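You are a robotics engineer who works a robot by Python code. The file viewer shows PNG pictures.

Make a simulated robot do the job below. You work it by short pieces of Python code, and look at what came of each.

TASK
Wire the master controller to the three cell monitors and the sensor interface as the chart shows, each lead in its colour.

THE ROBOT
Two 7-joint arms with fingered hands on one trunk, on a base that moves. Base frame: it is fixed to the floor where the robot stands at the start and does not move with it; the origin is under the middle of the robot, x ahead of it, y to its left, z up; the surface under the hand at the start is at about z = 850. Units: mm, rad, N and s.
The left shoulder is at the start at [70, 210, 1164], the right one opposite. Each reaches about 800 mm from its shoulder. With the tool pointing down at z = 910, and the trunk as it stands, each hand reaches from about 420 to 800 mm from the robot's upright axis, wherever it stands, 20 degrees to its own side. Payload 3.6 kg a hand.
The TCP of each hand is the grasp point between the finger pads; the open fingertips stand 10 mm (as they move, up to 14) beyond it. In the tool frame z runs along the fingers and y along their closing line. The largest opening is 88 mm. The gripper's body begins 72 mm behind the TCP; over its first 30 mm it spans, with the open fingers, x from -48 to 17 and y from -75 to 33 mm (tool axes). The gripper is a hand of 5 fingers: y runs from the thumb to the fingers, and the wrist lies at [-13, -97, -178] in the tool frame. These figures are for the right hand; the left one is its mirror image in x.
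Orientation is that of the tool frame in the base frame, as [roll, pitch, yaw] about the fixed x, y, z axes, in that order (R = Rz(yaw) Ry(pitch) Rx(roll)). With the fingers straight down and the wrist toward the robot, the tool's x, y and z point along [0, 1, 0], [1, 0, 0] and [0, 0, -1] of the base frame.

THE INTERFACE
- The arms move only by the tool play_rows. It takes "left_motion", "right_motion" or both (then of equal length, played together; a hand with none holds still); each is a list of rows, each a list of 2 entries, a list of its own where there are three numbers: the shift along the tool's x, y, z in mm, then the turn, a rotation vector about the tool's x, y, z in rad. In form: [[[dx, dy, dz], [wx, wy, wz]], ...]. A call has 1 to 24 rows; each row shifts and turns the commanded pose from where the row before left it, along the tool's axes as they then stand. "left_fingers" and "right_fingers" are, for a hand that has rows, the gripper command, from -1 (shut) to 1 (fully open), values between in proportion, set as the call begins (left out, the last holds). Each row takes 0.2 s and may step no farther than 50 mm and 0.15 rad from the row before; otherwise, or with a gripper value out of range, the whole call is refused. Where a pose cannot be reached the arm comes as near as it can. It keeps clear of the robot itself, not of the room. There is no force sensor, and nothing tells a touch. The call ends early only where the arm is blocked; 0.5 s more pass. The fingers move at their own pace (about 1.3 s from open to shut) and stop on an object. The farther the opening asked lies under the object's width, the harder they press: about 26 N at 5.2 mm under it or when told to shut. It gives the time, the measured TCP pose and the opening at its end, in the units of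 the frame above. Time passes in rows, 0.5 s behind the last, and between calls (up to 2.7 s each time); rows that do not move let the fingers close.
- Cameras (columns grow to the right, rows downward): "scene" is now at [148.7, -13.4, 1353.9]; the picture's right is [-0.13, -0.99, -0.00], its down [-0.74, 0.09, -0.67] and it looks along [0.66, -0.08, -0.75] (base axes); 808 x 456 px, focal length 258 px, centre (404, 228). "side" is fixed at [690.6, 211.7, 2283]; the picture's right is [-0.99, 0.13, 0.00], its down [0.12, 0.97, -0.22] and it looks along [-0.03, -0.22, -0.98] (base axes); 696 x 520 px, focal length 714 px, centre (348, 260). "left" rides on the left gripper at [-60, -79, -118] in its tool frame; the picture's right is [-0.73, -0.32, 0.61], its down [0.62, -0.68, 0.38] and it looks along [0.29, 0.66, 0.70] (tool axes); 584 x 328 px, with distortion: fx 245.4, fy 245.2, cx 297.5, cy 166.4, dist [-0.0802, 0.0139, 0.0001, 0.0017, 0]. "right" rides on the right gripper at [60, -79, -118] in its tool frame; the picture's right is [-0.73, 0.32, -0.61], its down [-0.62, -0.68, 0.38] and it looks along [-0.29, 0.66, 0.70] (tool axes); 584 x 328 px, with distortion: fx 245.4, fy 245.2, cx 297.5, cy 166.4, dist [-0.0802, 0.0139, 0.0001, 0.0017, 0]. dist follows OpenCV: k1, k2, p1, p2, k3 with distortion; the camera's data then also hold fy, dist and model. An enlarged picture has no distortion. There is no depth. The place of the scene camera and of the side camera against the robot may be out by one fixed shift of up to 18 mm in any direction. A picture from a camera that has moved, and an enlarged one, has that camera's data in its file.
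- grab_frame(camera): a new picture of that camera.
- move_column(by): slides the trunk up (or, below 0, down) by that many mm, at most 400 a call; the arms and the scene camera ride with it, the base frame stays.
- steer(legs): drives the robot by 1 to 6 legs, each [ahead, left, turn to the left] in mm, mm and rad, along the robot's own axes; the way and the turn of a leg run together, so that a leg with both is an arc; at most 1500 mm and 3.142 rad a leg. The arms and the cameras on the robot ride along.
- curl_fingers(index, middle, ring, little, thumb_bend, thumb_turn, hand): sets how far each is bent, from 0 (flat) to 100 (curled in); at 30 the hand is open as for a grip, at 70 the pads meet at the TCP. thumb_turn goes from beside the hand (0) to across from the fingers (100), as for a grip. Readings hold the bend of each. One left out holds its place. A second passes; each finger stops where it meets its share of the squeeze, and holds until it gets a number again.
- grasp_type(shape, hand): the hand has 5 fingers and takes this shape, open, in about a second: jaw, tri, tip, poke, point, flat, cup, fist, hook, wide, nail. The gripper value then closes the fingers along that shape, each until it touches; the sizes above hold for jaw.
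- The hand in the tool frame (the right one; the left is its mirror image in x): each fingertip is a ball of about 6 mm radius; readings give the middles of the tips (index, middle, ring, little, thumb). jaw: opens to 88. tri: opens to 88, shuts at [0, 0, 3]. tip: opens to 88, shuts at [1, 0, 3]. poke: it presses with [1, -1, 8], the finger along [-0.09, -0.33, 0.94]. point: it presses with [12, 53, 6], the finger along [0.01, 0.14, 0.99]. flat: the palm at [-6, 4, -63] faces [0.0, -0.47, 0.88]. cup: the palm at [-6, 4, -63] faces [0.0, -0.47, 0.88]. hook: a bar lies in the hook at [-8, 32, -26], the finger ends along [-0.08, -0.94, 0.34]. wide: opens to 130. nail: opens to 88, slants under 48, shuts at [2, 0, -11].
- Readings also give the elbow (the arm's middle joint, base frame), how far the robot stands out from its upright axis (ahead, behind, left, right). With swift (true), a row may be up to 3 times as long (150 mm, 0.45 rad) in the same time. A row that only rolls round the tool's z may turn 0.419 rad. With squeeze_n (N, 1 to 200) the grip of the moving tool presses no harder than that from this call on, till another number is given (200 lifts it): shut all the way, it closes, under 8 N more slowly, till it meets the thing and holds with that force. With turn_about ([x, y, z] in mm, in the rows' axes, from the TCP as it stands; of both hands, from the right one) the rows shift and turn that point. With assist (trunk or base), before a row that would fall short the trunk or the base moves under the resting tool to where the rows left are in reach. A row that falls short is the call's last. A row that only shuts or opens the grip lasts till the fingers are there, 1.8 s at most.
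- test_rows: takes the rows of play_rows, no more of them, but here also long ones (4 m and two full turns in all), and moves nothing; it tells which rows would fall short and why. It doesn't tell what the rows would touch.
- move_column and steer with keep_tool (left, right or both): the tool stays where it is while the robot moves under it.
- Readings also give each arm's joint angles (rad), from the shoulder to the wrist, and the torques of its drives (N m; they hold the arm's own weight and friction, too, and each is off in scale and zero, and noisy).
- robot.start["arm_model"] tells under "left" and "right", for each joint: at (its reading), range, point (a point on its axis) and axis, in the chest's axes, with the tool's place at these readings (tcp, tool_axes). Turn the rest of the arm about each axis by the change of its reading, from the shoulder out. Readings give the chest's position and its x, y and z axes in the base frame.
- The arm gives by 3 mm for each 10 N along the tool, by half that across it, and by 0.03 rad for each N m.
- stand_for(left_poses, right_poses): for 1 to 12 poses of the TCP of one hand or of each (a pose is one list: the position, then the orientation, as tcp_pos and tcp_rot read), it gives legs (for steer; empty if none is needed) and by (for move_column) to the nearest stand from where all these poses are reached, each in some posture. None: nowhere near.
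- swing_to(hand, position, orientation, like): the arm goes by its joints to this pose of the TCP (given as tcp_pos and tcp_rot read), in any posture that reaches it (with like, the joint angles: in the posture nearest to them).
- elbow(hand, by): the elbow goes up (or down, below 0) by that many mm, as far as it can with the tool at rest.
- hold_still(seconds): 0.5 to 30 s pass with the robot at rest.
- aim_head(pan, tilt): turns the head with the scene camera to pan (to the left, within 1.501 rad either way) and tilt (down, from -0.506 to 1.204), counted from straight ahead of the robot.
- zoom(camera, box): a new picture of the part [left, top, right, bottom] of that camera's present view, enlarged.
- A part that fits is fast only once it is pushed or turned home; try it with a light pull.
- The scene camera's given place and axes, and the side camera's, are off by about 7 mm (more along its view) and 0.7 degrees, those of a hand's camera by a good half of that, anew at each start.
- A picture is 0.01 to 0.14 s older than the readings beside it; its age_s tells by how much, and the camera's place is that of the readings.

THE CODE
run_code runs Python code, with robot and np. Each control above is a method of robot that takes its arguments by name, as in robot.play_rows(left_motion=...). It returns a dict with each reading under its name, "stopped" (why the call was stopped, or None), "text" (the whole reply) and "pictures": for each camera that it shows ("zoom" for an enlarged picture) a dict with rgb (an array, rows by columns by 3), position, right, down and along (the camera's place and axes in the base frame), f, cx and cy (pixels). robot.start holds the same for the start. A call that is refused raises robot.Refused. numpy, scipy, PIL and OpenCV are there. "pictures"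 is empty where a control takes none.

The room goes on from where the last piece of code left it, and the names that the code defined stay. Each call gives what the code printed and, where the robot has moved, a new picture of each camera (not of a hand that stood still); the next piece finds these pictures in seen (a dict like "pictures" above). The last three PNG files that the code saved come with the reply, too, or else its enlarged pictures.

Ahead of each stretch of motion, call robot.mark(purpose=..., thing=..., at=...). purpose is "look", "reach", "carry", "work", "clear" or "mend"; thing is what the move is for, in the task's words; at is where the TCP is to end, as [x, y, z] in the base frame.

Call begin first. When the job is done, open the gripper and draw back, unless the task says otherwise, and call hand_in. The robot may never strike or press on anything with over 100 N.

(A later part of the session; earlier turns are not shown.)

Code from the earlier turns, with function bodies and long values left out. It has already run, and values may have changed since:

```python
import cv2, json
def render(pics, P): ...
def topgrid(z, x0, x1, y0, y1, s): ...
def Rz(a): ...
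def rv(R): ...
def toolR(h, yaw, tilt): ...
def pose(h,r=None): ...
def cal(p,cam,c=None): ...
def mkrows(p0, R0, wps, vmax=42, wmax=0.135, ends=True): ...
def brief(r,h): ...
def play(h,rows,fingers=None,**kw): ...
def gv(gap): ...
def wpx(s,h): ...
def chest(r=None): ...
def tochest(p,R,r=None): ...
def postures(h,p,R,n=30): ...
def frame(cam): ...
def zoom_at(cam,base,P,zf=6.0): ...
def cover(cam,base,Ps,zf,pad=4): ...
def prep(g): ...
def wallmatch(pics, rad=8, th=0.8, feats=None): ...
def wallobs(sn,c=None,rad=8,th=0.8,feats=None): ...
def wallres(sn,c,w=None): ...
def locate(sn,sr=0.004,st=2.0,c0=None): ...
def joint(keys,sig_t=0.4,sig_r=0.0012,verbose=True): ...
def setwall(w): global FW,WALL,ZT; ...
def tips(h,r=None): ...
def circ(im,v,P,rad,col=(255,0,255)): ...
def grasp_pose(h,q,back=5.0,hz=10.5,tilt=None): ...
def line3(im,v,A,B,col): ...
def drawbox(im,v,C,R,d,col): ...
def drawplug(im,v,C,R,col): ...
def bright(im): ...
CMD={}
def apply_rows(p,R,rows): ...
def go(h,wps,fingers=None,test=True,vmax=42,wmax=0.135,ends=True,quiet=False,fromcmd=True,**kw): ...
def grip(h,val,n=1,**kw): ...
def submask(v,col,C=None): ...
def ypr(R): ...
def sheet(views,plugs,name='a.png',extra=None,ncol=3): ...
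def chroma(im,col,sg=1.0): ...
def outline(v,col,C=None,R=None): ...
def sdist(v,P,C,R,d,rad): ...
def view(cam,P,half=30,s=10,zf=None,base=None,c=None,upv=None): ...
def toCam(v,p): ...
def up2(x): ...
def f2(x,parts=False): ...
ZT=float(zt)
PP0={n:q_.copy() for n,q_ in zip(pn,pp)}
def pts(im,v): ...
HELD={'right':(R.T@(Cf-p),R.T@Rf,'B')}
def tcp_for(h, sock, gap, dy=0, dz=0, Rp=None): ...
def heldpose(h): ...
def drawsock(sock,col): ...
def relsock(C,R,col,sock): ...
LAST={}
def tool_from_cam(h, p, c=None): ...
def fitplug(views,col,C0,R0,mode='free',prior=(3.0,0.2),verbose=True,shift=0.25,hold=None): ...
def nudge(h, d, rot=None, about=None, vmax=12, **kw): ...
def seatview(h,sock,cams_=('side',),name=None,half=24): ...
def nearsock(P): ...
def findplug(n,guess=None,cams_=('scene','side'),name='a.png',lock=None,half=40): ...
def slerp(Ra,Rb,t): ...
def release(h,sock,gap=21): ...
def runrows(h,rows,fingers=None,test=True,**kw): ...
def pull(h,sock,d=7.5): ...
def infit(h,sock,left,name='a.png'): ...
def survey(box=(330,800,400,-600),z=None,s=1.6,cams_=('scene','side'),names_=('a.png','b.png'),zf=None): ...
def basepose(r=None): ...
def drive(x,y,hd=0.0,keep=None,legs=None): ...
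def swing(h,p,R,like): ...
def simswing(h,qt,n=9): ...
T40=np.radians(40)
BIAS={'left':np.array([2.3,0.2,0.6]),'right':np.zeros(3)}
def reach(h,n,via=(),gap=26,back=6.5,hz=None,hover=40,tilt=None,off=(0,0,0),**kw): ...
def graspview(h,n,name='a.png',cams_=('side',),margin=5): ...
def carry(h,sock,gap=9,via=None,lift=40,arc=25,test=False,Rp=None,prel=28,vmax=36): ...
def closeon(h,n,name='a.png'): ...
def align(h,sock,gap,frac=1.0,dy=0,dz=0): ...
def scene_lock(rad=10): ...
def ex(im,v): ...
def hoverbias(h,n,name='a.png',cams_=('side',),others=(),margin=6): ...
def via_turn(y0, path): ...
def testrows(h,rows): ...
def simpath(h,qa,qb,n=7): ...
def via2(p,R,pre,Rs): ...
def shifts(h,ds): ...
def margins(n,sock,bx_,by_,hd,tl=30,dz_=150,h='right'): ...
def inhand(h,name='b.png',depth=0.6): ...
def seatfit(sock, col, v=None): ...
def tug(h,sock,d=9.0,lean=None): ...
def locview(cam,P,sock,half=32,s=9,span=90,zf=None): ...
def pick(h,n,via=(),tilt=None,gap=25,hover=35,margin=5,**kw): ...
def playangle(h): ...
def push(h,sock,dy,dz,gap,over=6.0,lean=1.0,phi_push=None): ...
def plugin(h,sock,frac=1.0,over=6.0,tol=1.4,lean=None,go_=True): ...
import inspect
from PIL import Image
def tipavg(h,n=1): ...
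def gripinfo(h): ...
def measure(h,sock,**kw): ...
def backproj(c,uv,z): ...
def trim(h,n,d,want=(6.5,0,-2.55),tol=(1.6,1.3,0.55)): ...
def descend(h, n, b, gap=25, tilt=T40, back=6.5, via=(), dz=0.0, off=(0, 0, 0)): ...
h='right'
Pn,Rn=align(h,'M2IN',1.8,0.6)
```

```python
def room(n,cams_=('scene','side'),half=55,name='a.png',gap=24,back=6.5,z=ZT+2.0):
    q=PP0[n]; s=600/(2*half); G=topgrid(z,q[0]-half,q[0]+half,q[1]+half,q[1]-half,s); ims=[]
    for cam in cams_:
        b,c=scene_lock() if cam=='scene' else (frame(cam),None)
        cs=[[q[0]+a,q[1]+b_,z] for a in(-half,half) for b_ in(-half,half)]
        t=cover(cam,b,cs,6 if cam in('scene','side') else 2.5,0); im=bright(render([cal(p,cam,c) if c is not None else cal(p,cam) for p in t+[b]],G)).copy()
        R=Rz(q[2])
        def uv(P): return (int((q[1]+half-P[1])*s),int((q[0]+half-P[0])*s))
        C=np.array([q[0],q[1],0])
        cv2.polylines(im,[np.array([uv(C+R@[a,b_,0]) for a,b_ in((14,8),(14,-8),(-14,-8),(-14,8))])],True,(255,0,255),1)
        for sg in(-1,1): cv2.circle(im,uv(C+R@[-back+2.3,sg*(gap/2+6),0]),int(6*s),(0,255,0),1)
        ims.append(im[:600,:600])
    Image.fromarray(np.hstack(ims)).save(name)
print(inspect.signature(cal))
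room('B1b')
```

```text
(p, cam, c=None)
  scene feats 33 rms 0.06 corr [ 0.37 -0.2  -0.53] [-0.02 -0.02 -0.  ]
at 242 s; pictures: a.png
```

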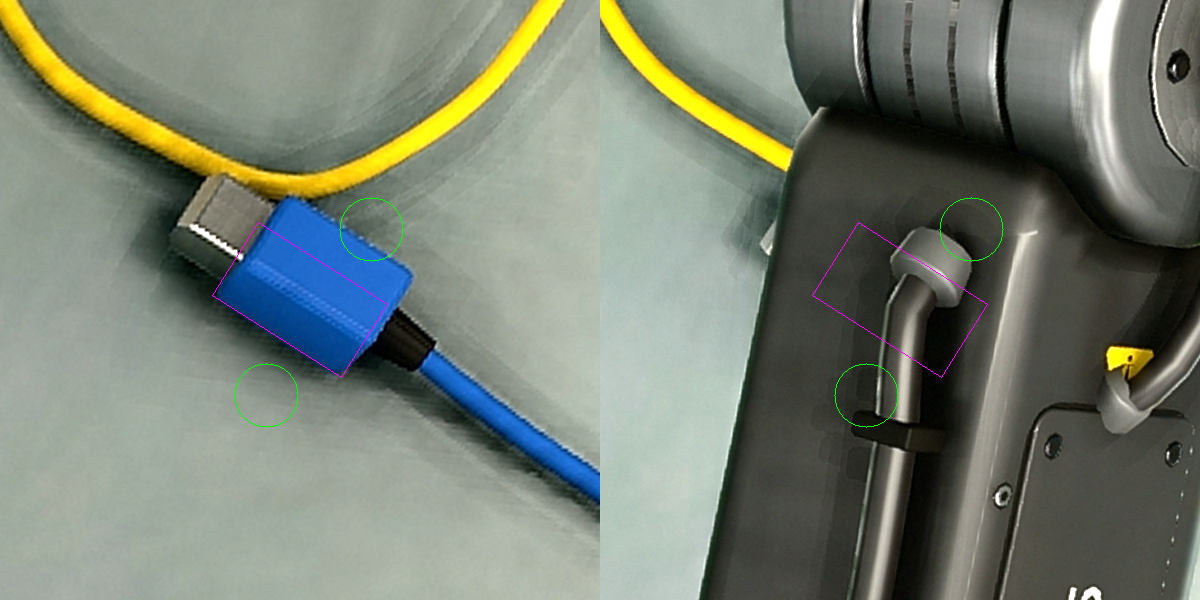

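```python
h='right'; n='B1b'
via=release(h,'M2IN')
q=PP0[n]; Pg,Rg=grasp_pose(h,q,6.5,9.6,T40); p,R=via[-1]
via=via+[((p+Pg)/2*np.array([1,1,0])+[0,0,940],slerp(R,Rg,0.6))]
BIAS[h]=np.array([2.2,-0.8,0.3])
reach(h,n,via,gap=23,hz=9.6,hover=35,tilt=T40)
d=graspview(h,n,'c.png'); print(tips(h)[[0,4]])
```

```text
released gap 19.6 [740.9, 126.9, 904.1]
right pos [584.4, 261.2, 861.2] gap 23.0 q [-0.222, 0.588, -0.066, 1.693, 0.576, -0.504, 0.923] stopped None base [105.8, 570.6, -0.005] chest [109.8, 569.5, 1316.5]
  grasp err (plug axes) [ 0.6  -1.88  1.62]
  fit [('right', 151, 0.09)] shifts [ 0. -0.]
  plug in tool [3.39 0.32 6.83] | plug minus TCP (plug axes) [ 6.96 -0.36 -3.09] | seen minus known [-1.88 -0.02  0.3 ] dyaw 0.1
[[599.33 254.09 858.4 ]
 [569.78 272.11 859.64]]
at 247 s; pictures: scene, right, side, c.png
```

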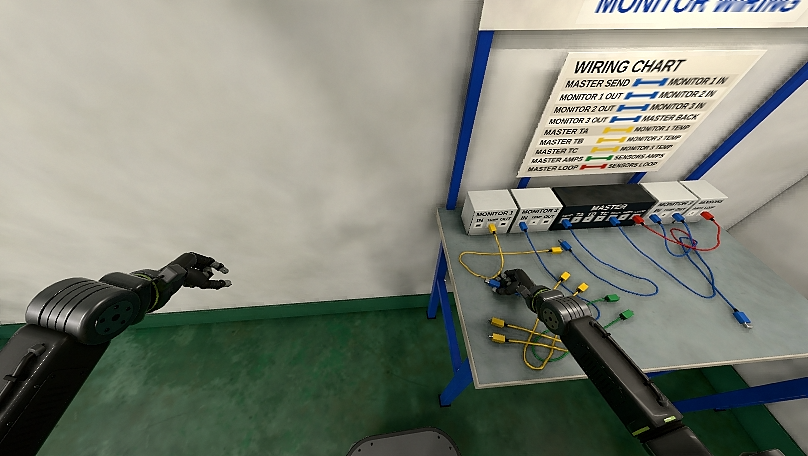

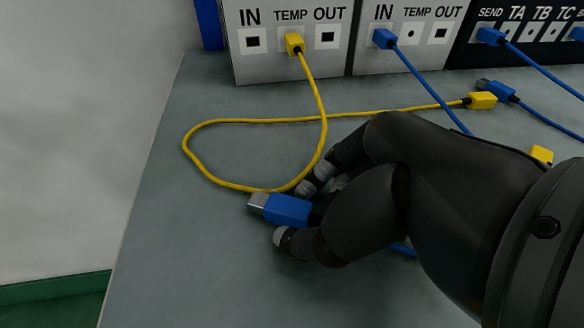

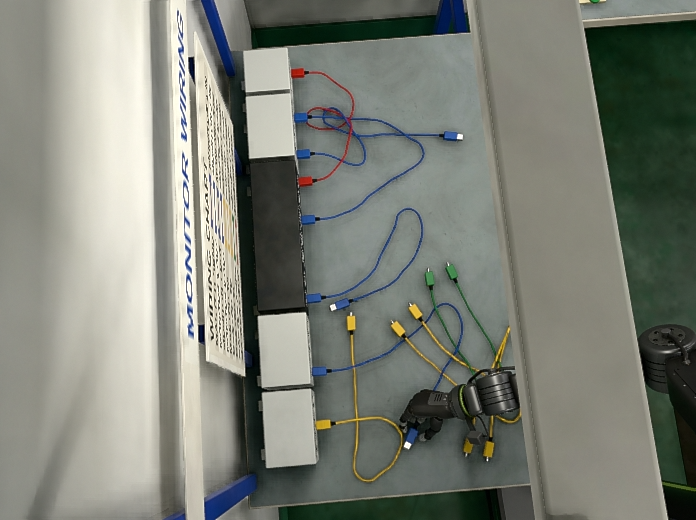

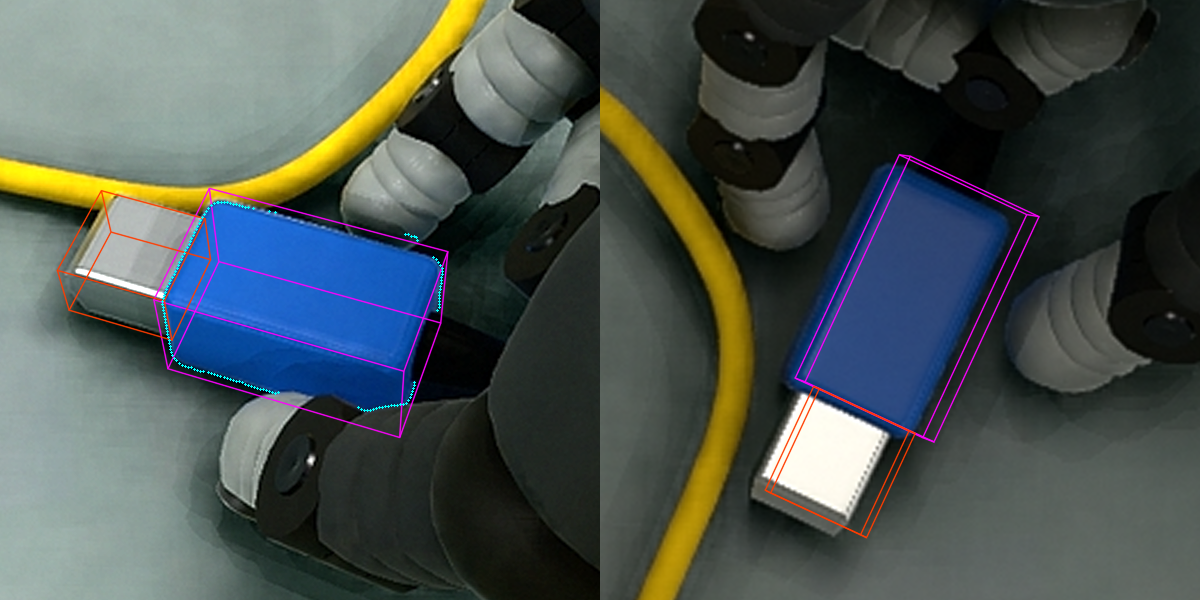

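```python
def holdok(h):
    c,Rh,col=HELD[h]; a,b=tipavg(h); a=Rh.T@(a-c); b=Rh.T@(b-c)
    ok=max(abs(a[2]),abs(b[2]))<2.3 and -8<a[0]<1 and -8<b[0]<1 and abs(playangle(h))<11 and 20<np.linalg.norm(a-b)<27
    if not ok: raise RuntimeError('hold is doubtful')
closeon(h,n,'b.png'); gripinfo(h); holdok(h)
BIAS['right']=np.array([1.2,0.2,0.8])
carry(h,'M1OUT',gap=10,lift=40,arc=14,prel=24)
measure(h,'M1OUT',prior=(1.2,0.12),margin=3.5,depth=0.5)
```

```text
gap 8.0 tips [0.6, 9.3, 2.8] [4.6, -12.3, 1.9] pos [582.5, 261.3, 861.0] None
  fit [('right', 131, 0.04)] shifts [0. 0.]
  held [9.59 3.06 6.51] was [3.39 0.32 6.83] turned [ 27.85  -9.46 -29.38]
  tips in plug axes: index [ -4.98 -10.12   2.49] thumb [-13.55   9.    -4.17] play 39.9 gap 8.0
Traceback (most recent call last):
  File "code126", line 5, in <module>
    closeon(h,n,'b.png'); gripinfo(h); holdok(h)
                                       ~~~~~~^^^
  File "code126", line 4, in holdok
    if not ok: raise RuntimeError('hold is doubtful')
               ^^^^^^^^^^^^^^^^^^^^^^^^^^^^^^^^^^^^^^
RuntimeError: hold is doubtful
at 249 s; pictures: scene, right, side, b.png
```

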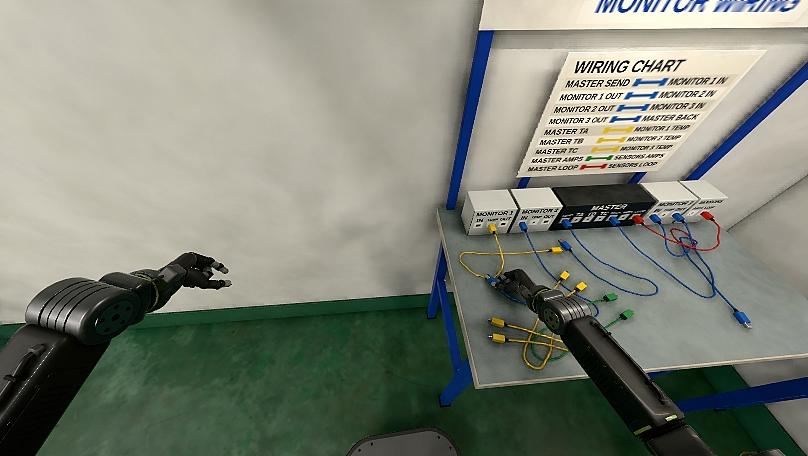

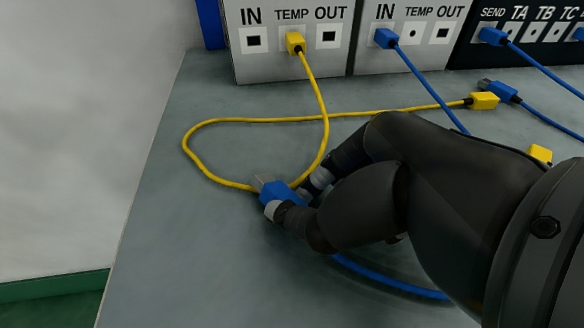

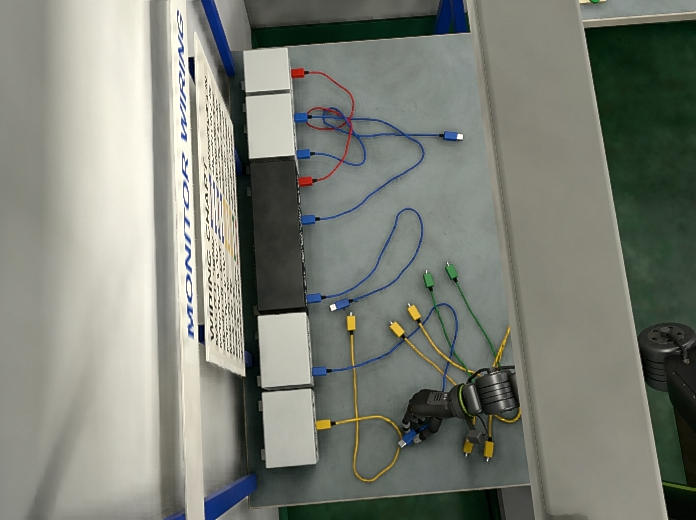

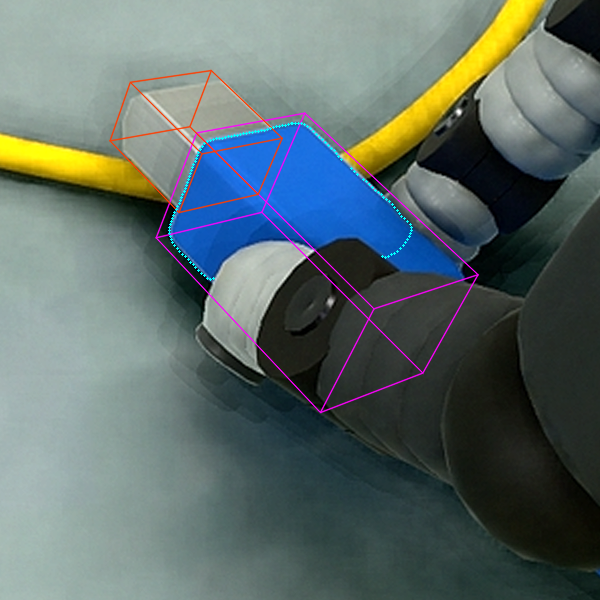

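```python
h='right'; n='B1b'
robot.mark(purpose='mend',thing='plug of the blue lead',at=pose(h)[0].tolist())
grip(h,gv(27),n=1); HELD.pop(h,None)
q=PP0[n]; C=np.array([q[0],q[1],ZT+7.1]); R0=Rz(q[2]-0.2)
vs=[view(h,C,40,7.5,zf=2.5),view('side',C,40,7.5)]
v=vs[0]; v['margin']=9
C1,R1=fitplug([v],'B',C,R0,mode='table',shift=0.02,verbose=False); v['margin']=2.5
C1,R1=fitplug([v],'B',C1,R1,mode='table',shift=0.02)
C2,R2=fitplug([v],'B',C1,R1,prior=(1.5,0.2),shift=0.02)
print(C1,ypr(R1),'free',C2,ypr(R2)); sheet(vs,[(C2,R2,'B')],'a.png',extra=pts)
```

```text
gap 26.5 tips [-0.6, 19.3, 3.7] [0.7, -20.0, 1.9] pos [582.2, 261.2, 861.0] None
  fit [('right', 225, 0.15)] shifts [0. 0.]
  fit [('right', 225, 0.05)] shifts [-0. -0.]
[591.41 270.23 857.38] [40.51  0.    0.  ] free [589.95 270.27 859.27] [39.92 -0.5   0.23]
at 251 s; pictures: scene, right, side, a.png
```

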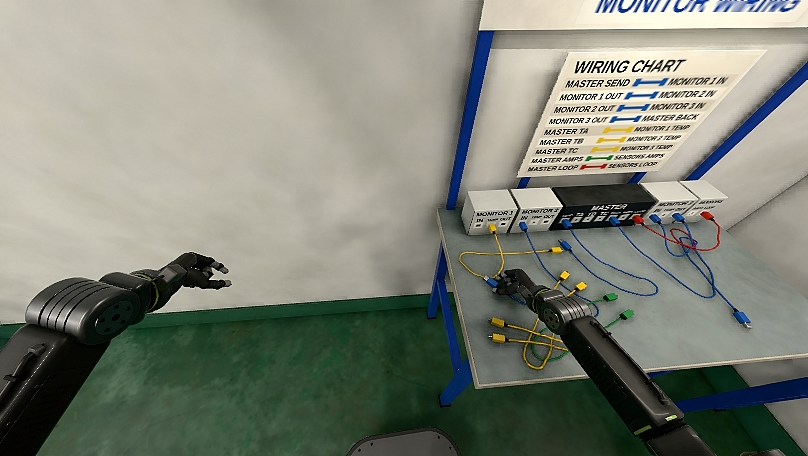

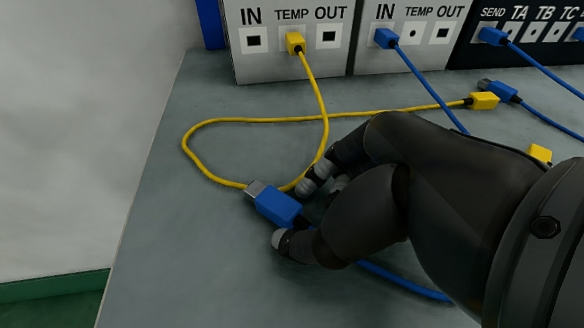

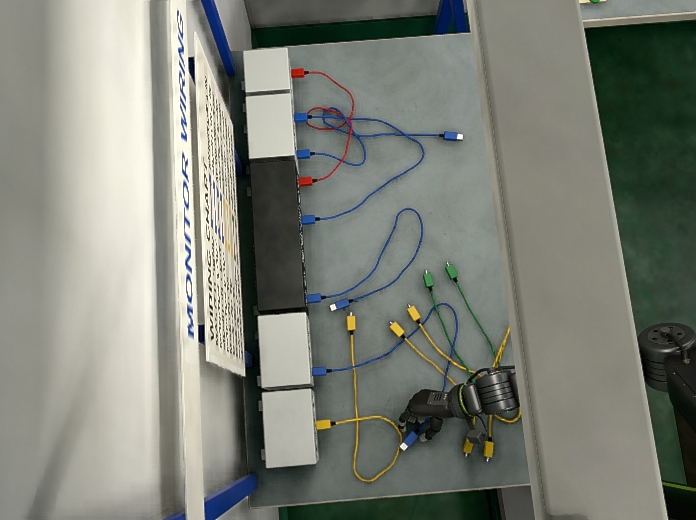

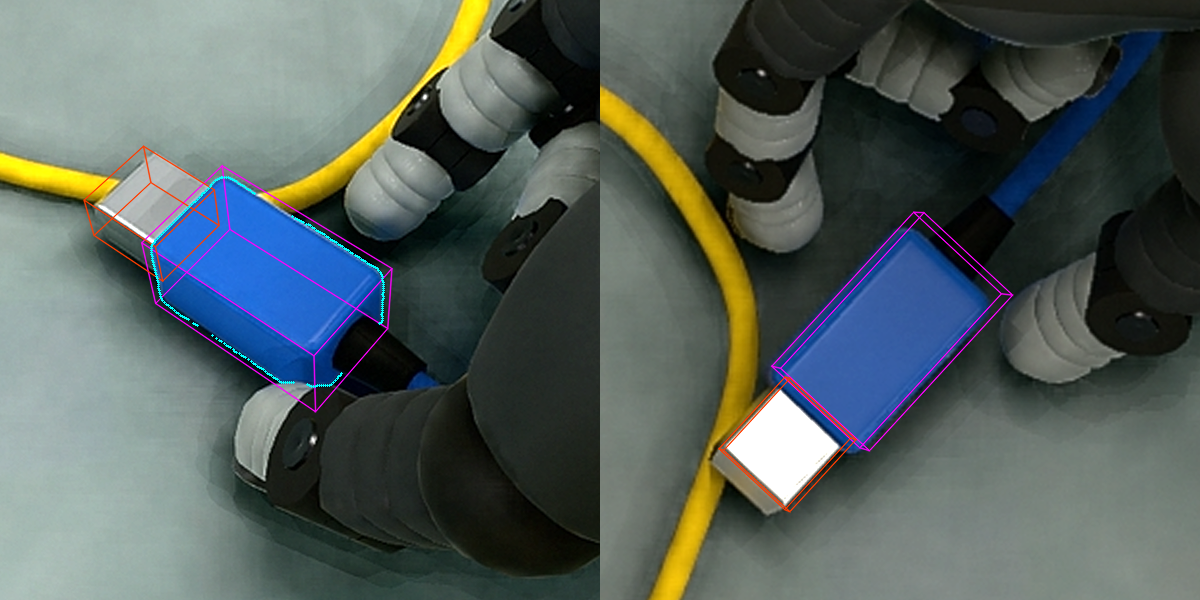

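```python
h='right'; n='B1b'
pw,Rw=tool_from_cam(h,v['tiles'][0]); yaw=np.radians(40.1); f=Rz(yaw)[:,0]
Cc=np.array([590.3,270.3,0]); Pg=Cc-6.5*f; Pg[2]=pw[2]
PP0[n]=np.array([591.5,270.3,yaw])
robot.mark(purpose='mend',thing='plug of the blue lead',at=Pg.tolist())
p,R=CMD[h]; go(h,[(p+(Pg-pw),toolR(h,yaw,T40))],fingers=gv(23),wmax=0.1,vmax=8)
d=graspview(h,n,'c.png'); print(tips(h)[[0,4]])
def closeon(h,n,name='a.png',N=16):
    r=grip(h,-1,n=2,squeeze_n=N); c,Rh,col=LAST['gv']; base=frame(h); pw,Rw=tool_from_cam(h,base)
    C0=pw+Rw@np.array([c[0],0,c[2]]); R0=Rw@Rh
    v=view(h,C0+R0[:,0]*5,32,300/32,zf=3,base=base); v['margin']=3.5; pw,Rw=tool_from_cam(h,v['tiles'][0]); C0=pw+Rw@np.array([c[0],0,c[2]])
    los=(C0-v['position'])/np.linalg.norm(C0-v['position'])
    C,R=fitplug([v],col,C0,R0,prior=(1.5,0.1),shift=0.02,hold=(los,0.8),verbose=False)
    v['margin']=1.5; C,R=fitplug([v],col,C,R,prior=(0.8,0.05),shift=0.02,hold=(los,0.6))
    print('  held',Rw.T@(C-pw),'was',c,'turned',np.degrees(rv(R0.T@R)))
    HELD[h]=(Rw.T@(C-pw),Rw.T@R,col)
    sheet([v],[(C,R,col)],name,extra=pts); gripinfo(h)
```

```text
right pos [584.9, 269.2, 860.6] gap 24.0 q [-0.23, 0.209, 0.122, 1.778, 0.115, -0.663, 1.096] stopped None base [105.8, 570.6, -0.005] chest [109.6, 569.9, 1316.5]
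  err [0.27 0.59 1.02] [ 0.01  0.24 -0.09] 4 rows
  fit [('right', 162, 0.06)] shifts [0. 0.]
  plug in tool [5.34 0.15 6.84] | plug minus TCP (plug axes) [ 8.48 -0.18 -1.82] | seen minus known [0.3  1.86 1.4 ] dyaw 4.8
[[597.39 256.59 857.86]
 [574.86 284.55 858.04]]
at 252 s; pictures: scene, right, side, c.png
```

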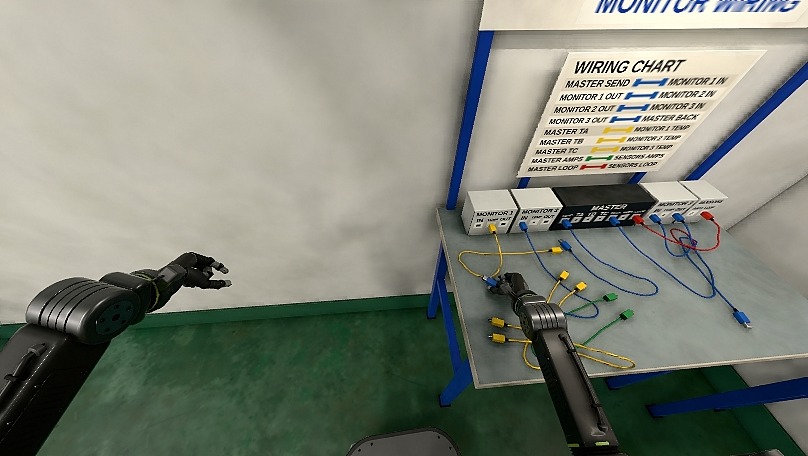

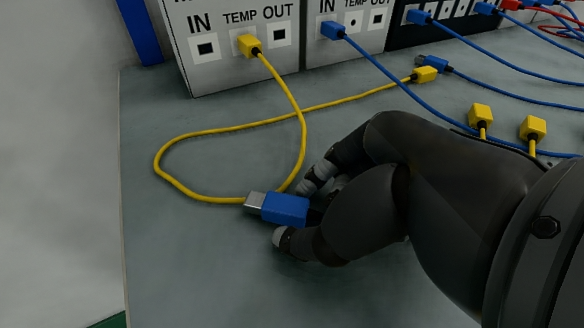

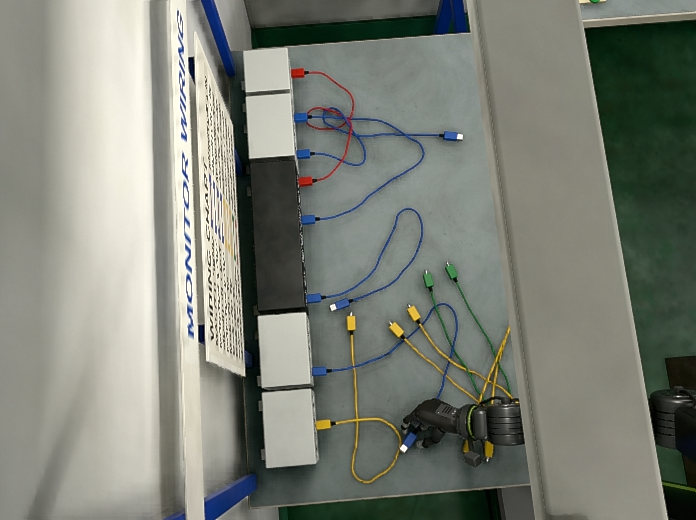

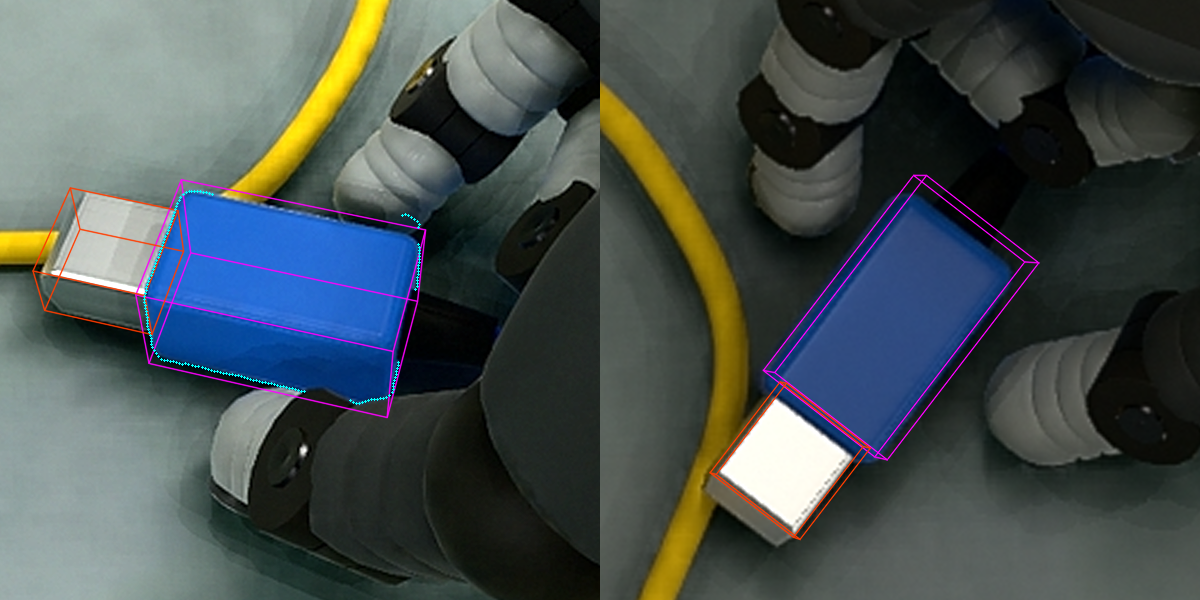

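```python
c,Rh,col=LAST['gv']; p,R=CMD[h]; Cw=p+R@c; Rw_=R@Rh; yaw=np.radians(ypr(Rw_)[0]); f=Rz(yaw)[:,0]
Pg=Cw-6.3*f+[0,0,2.2]; Rg=toolR(h,yaw+np.radians(3),T40); print(Pg-p,np.degrees(yaw))
go(h,[(Pg,Rg)],wmax=0.08,vmax=8)
PP0[n]=np.array([PP0[n][0]+1,PP0[n][1]+2,yaw])
d=graspview(h,n,'c.png')
c,Rh,col=LAST['gv']; HELD[h]=(c,Rh,col); print('play before',playangle(h))
if abs(d[0]-6.5)<2 and abs(d[1])<2 and -3.3<d[2]<-1.3 and 0.5<playangle(h)<6: closeon(h,n,'b.png')
```

```text
[2.15 0.88 0.4 ] 45.189990825618054
right pos [586.4, 270.0, 861.1] gap 24.8 q [-0.227, 0.367, 0.049, 1.749, 0.309, -0.618, 1.019] stopped None base [105.8, 570.6, -0.005] chest [109.7, 569.8, 1316.5]
  err [-0.38  0.51  1.12] [-0.31  0.18 -0.06] 3 rows
  fit [('right', 199, 0.07)] shifts [0. 0.]
  plug in tool [3.04 0.81 6.09] | plug minus TCP (plug axes) [ 6.26 -0.48 -2.75] | seen minus known [0.32 0.49 0.98] dyaw 0.4
play before 2.1433703198596312
gap 12.6 tips [1.1, 11.2, 3.1] [-0.1, -12.4, 1.8] pos [586.3, 269.9, 861.0] None
  fit [('right', 161, 0.07)] shifts [0. 0.]
  held [ 3.72 -0.12  6.2 ] was [3.04 0.81 6.09] turned [-0.94 -0.37  5.22]
  tips in plug axes: index [ -4.5  -11.13   0.67] thumb [-5.15 12.52  1.24] play -2.5 gap 12.6
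at 255 s; pictures: scene, right, side, c.png, b.png
```

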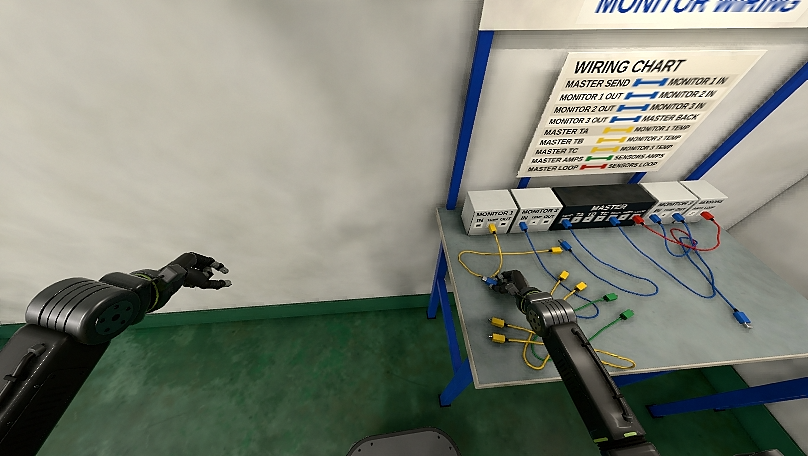

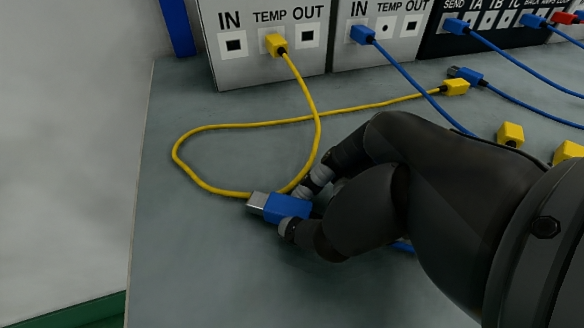

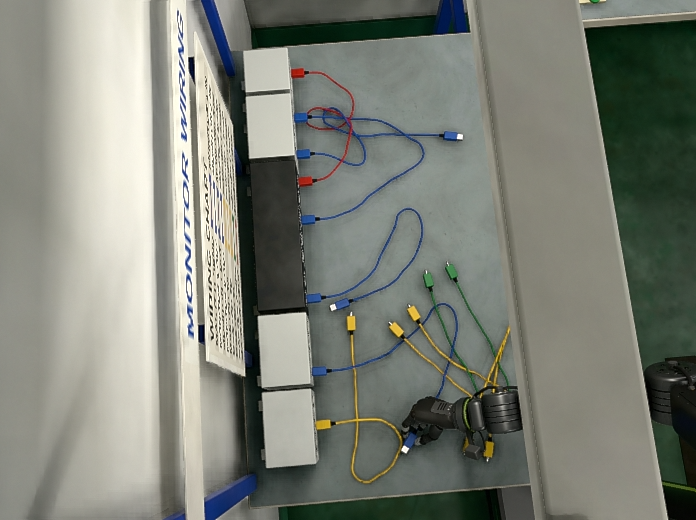

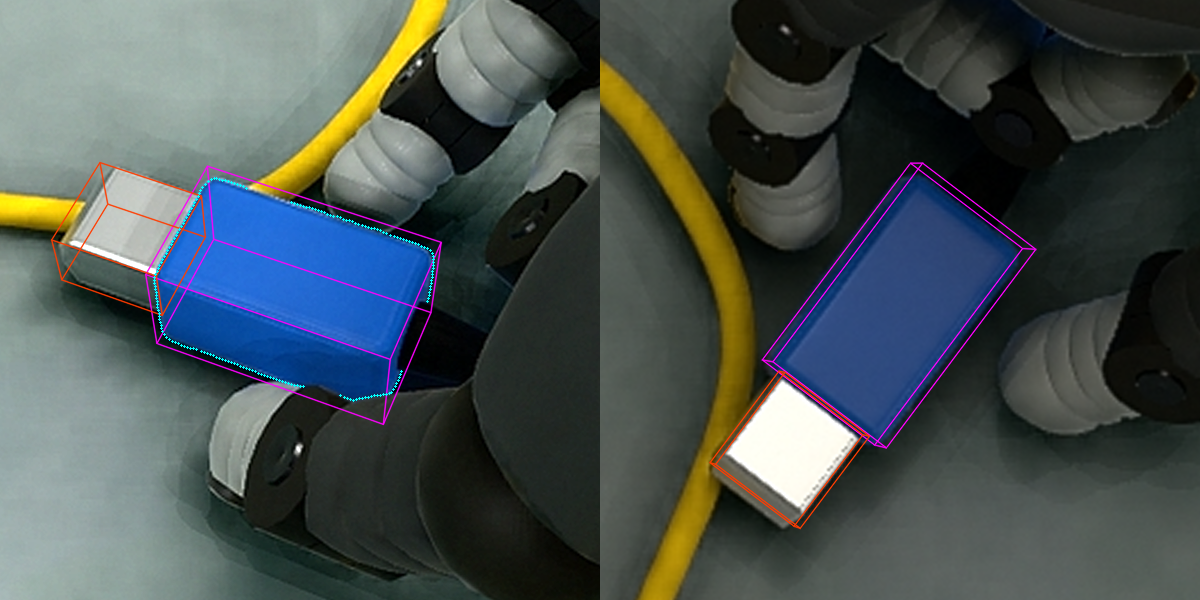

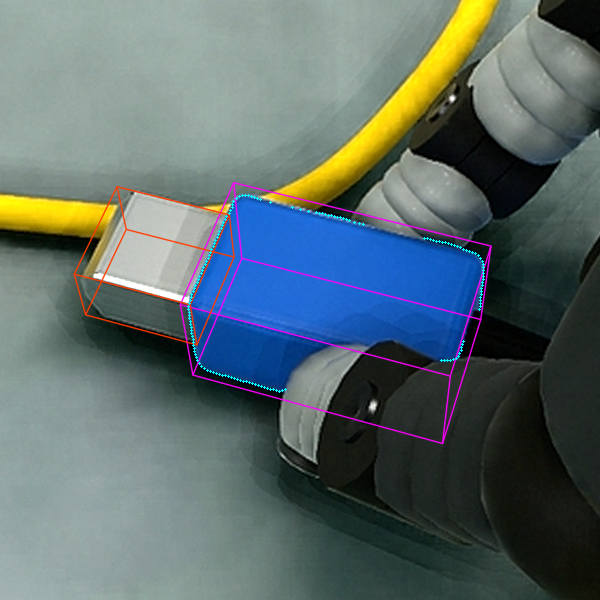

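```python
holdok(h)
BIAS['right']=np.array([1.0,0.3,1.0])
carry(h,'M1OUT',gap=8,lift=40,arc=14,prel=24)
measure(h,'M1OUT',prior=(1.2,0.12),margin=3.5,depth=0.5)
```

```text
right pos [721.9, 186.0, 903.1] gap 11.8 q [0.384, 0.202, -0.065, 1.253, -0.559, -1.152, 2.042] stopped None base [105.8, 570.6, -0.005] chest [111.1, 569.5, 1317.0]
   right wall feats 9 9 rms 0.09 corr [-0.28  0.19  0.9 ] [-0.08 -0.16  0.  ]
  as held: [-7.82  0.61 -0.15] [ 0.1  -0.06 -0.09]
  fit [('right', 142, 0.05)] shifts [-0. -0.]
  TIP vs socket [-9.37 -0.71  4.03] ypr [ -2.59 -14.17   2.45] | moved in hand [-2.04  0.15  1.45] turned [  2.2  -14.16  -2.38]
  tips in plug axes: index [ -2.41 -11.04   4.28] thumb [-2.   11.09  4.94] play 0.6 gap 11.8
at 259 s; pictures: scene, right, side, a.png
```

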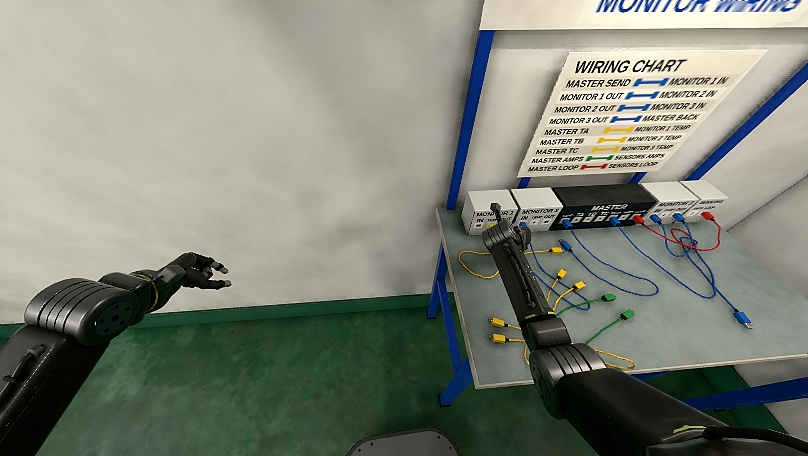

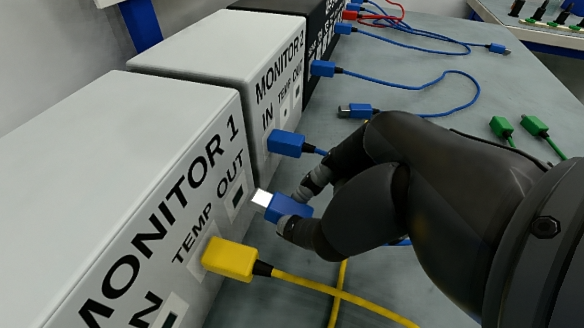

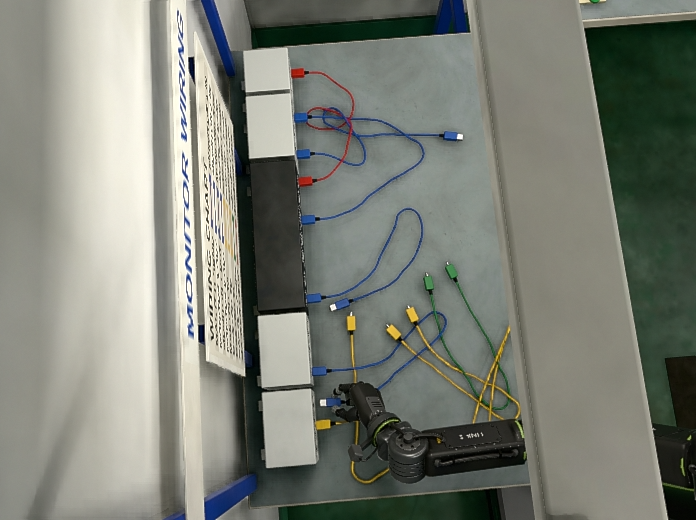

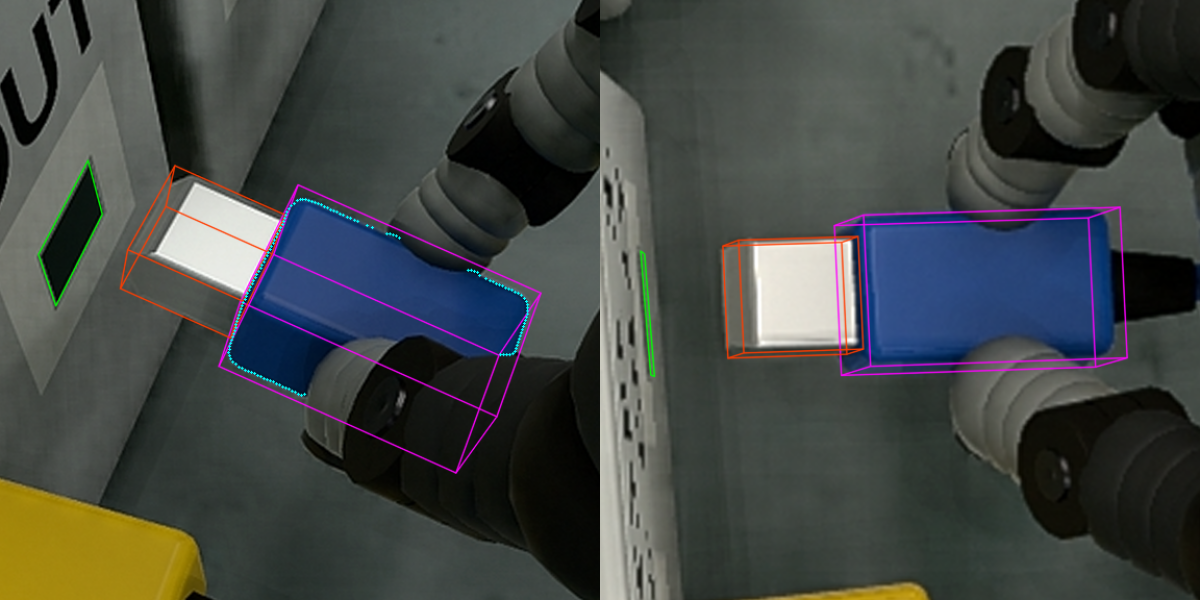

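```python
Pn,Rn=align(h,'M1OUT',2.2,0.9); go(h,[(Pn,Rn)],wmax=0.1,vmax=8)
e,a=measure(h,'M1OUT',depth=0.4,name='b.png',prior=(1.2,0.1),margin=2.6)
```

```text
right pos [731.4, 183.6, 906.1] gap 11.3 q [0.527, 0.199, -0.086, 1.114, -0.508, -1.295, 1.841] stopped None base [105.8, 570.6, -0.005] chest [111.4, 569.5, 1317.0]
  err [ 1.06 -0.6   0.69] [-0.16  0.27 -0.06] 3 rows
   right wall feats 6 6 rms 0.12 corr [-1.27  0.44 -0.3 ] [-0.05 -0.09  0.03]
  as held: [-2.23 -1.46  0.23] [-0.45 -1.16  0.23]
  fit [('right', 121, 0.05)] shifts [-0. -0.]
  TIP vs socket [-2.64 -0.76 -0.34] ypr [ 1.36 -1.98  1.21] | moved in hand [-0.76  0.13  0.7 ] turned [ 1.03 -0.8   1.81]
  tips in plug axes: index [ -2.71 -10.89   5.7 ] thumb [-2.3  12.42  5.35] play -0.6 gap 11.3
at 261 s; pictures: scene, right, side, b.png
```

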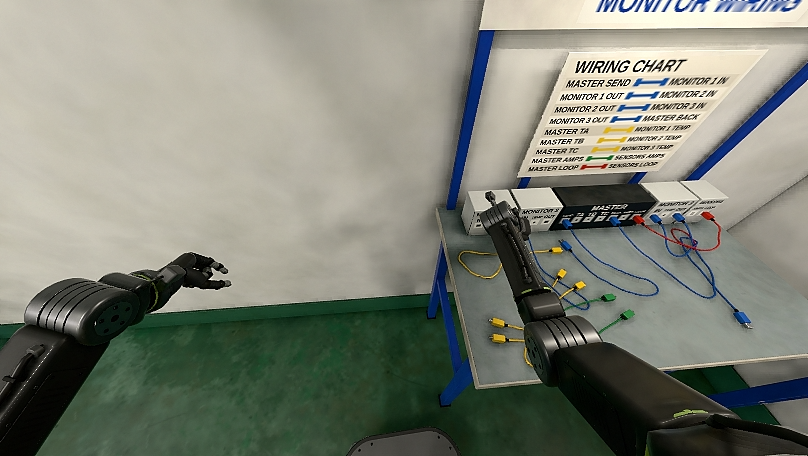

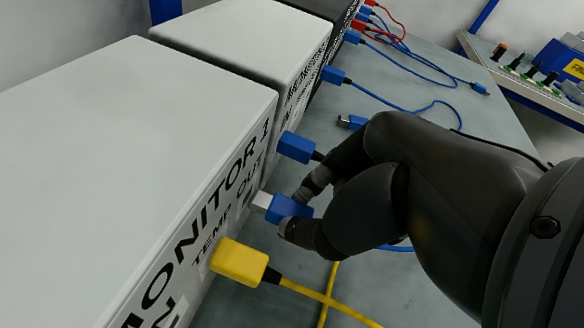

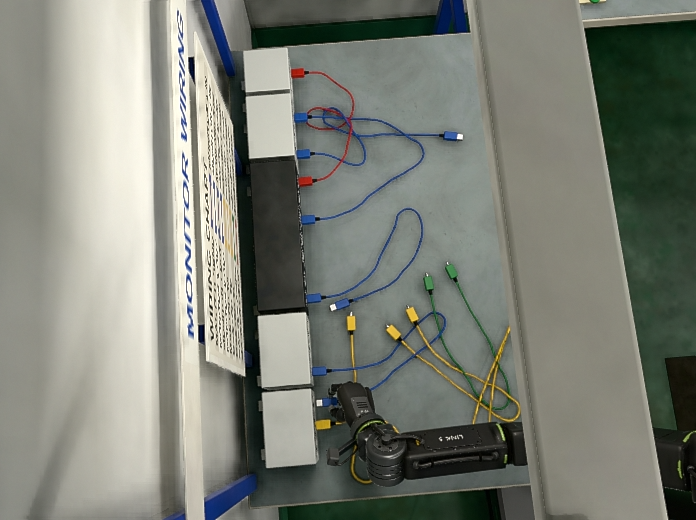

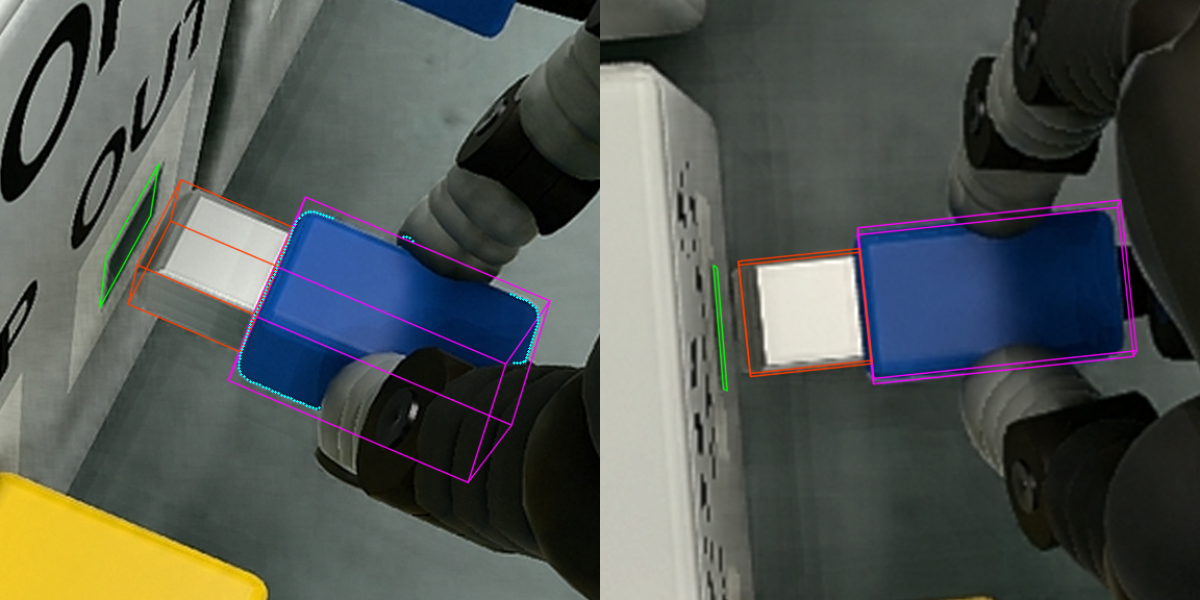

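```python
push(h,'M1OUT',0.7,0.55,2.64,over=5.5,lean=1.0,phi_push=-3.0); seatview(h,'M1OUT',name='a.png'); seatfit('M1OUT','B')
```

```text
play -0.6 roll by 2.4
right pos [749.5, 183.9, 907.2] gap 11.2 q [0.635, 0.175, -0.087, 0.939, -0.534, -1.264, 1.895] stopped None base [105.7, 570.6, -0.005] chest [109.5, 569.1, 1316.8]
  give [-2.4  -1.14  1.04] torques [16.1, 0.2, -1.36, 5.16, 0.21, 2.07, 0.29] tips [0.3, 11.8, 2.7] [-1.7, -11.5, 1.9]
  seat M1OUT: out by -0.45 mm, side -0.69, skew 1.9 deg (165 pts)
at 263 s; pictures: scene, right, side, a.png
```

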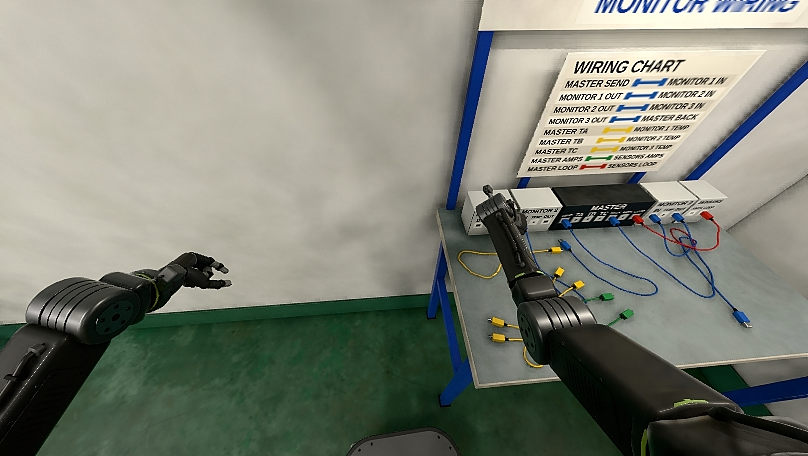

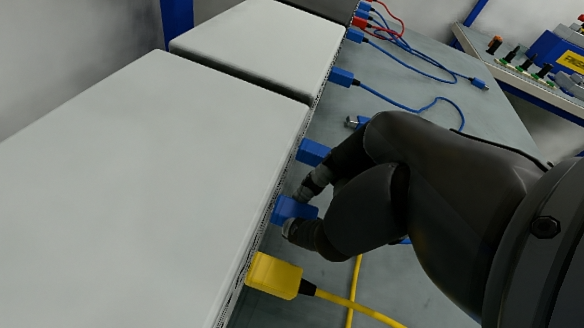

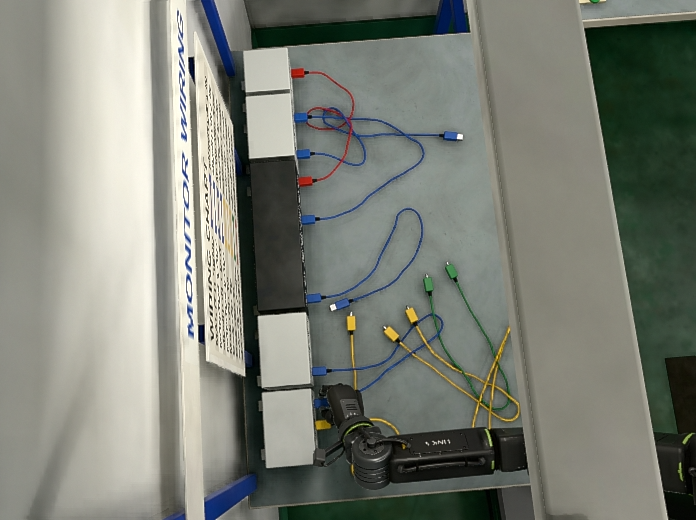

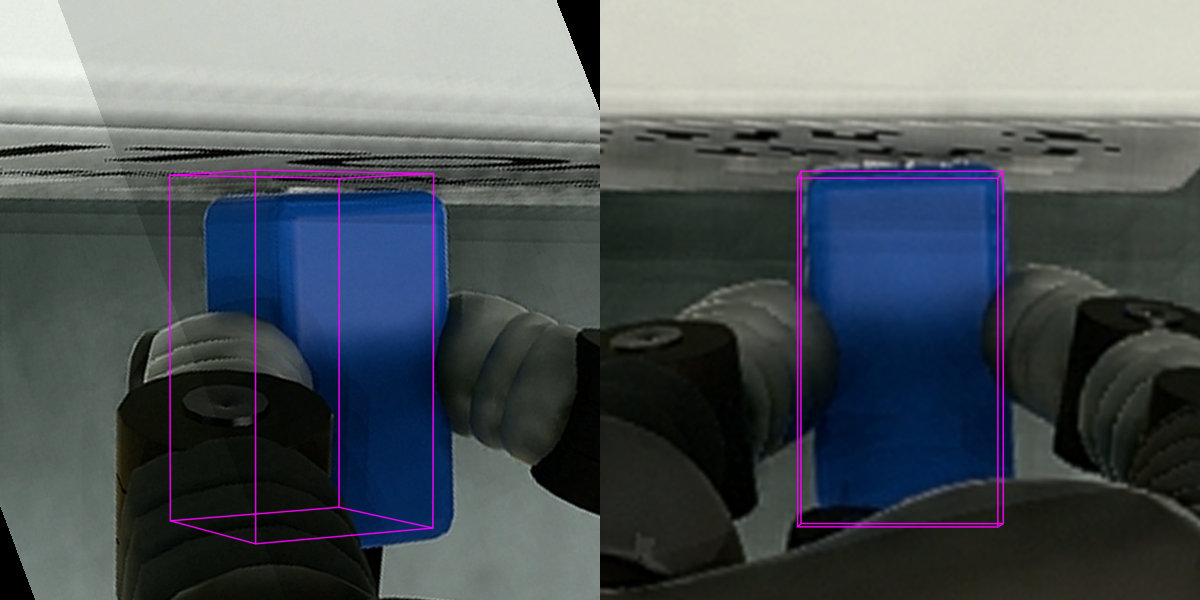

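```python
robot.mark(purpose='work',thing='blue plug in MONITOR 1 OUT',at=pose(h)[0].tolist())
shifts(h,[[-3.2,-0.3,-0.4],[-3.0,-0.3,-0.4],[-2.0,-0.1,-0.3]])
seatview(h,'M1OUT',name='c.png'); seatfit('M1OUT','B'); seatfit('M1T','Y'); seatfit('M2IN','B')
```

```text
right pos [746.1, 185.5, 905.5] gap 11.4 q [0.602, 0.18, -0.082, 0.995, -0.527, -1.274, 1.885] stopped None base [106.0, 570.6, -0.005] chest [111.4, 568.7, 1316.4]
  give [2.33 1.   0.44] torques [10.3, 2.59, 0.4, 3.3, 0.0, -0.49, 0.01] tips [-0.6, 11.2, 2.9] [0.9, -10.9, 1.3]
  seat M1OUT: out by -0.56 mm, side 0.25, skew -1.0 deg (197 pts)
  seat M1T: out by -0.33 mm, side -0.26, skew 1.8 deg (233 pts)
  seat M2IN: out by -0.40 mm, side 0.25, skew -0.9 deg (264 pts)
at 264 s; pictures: scene, right, side, c.png
```

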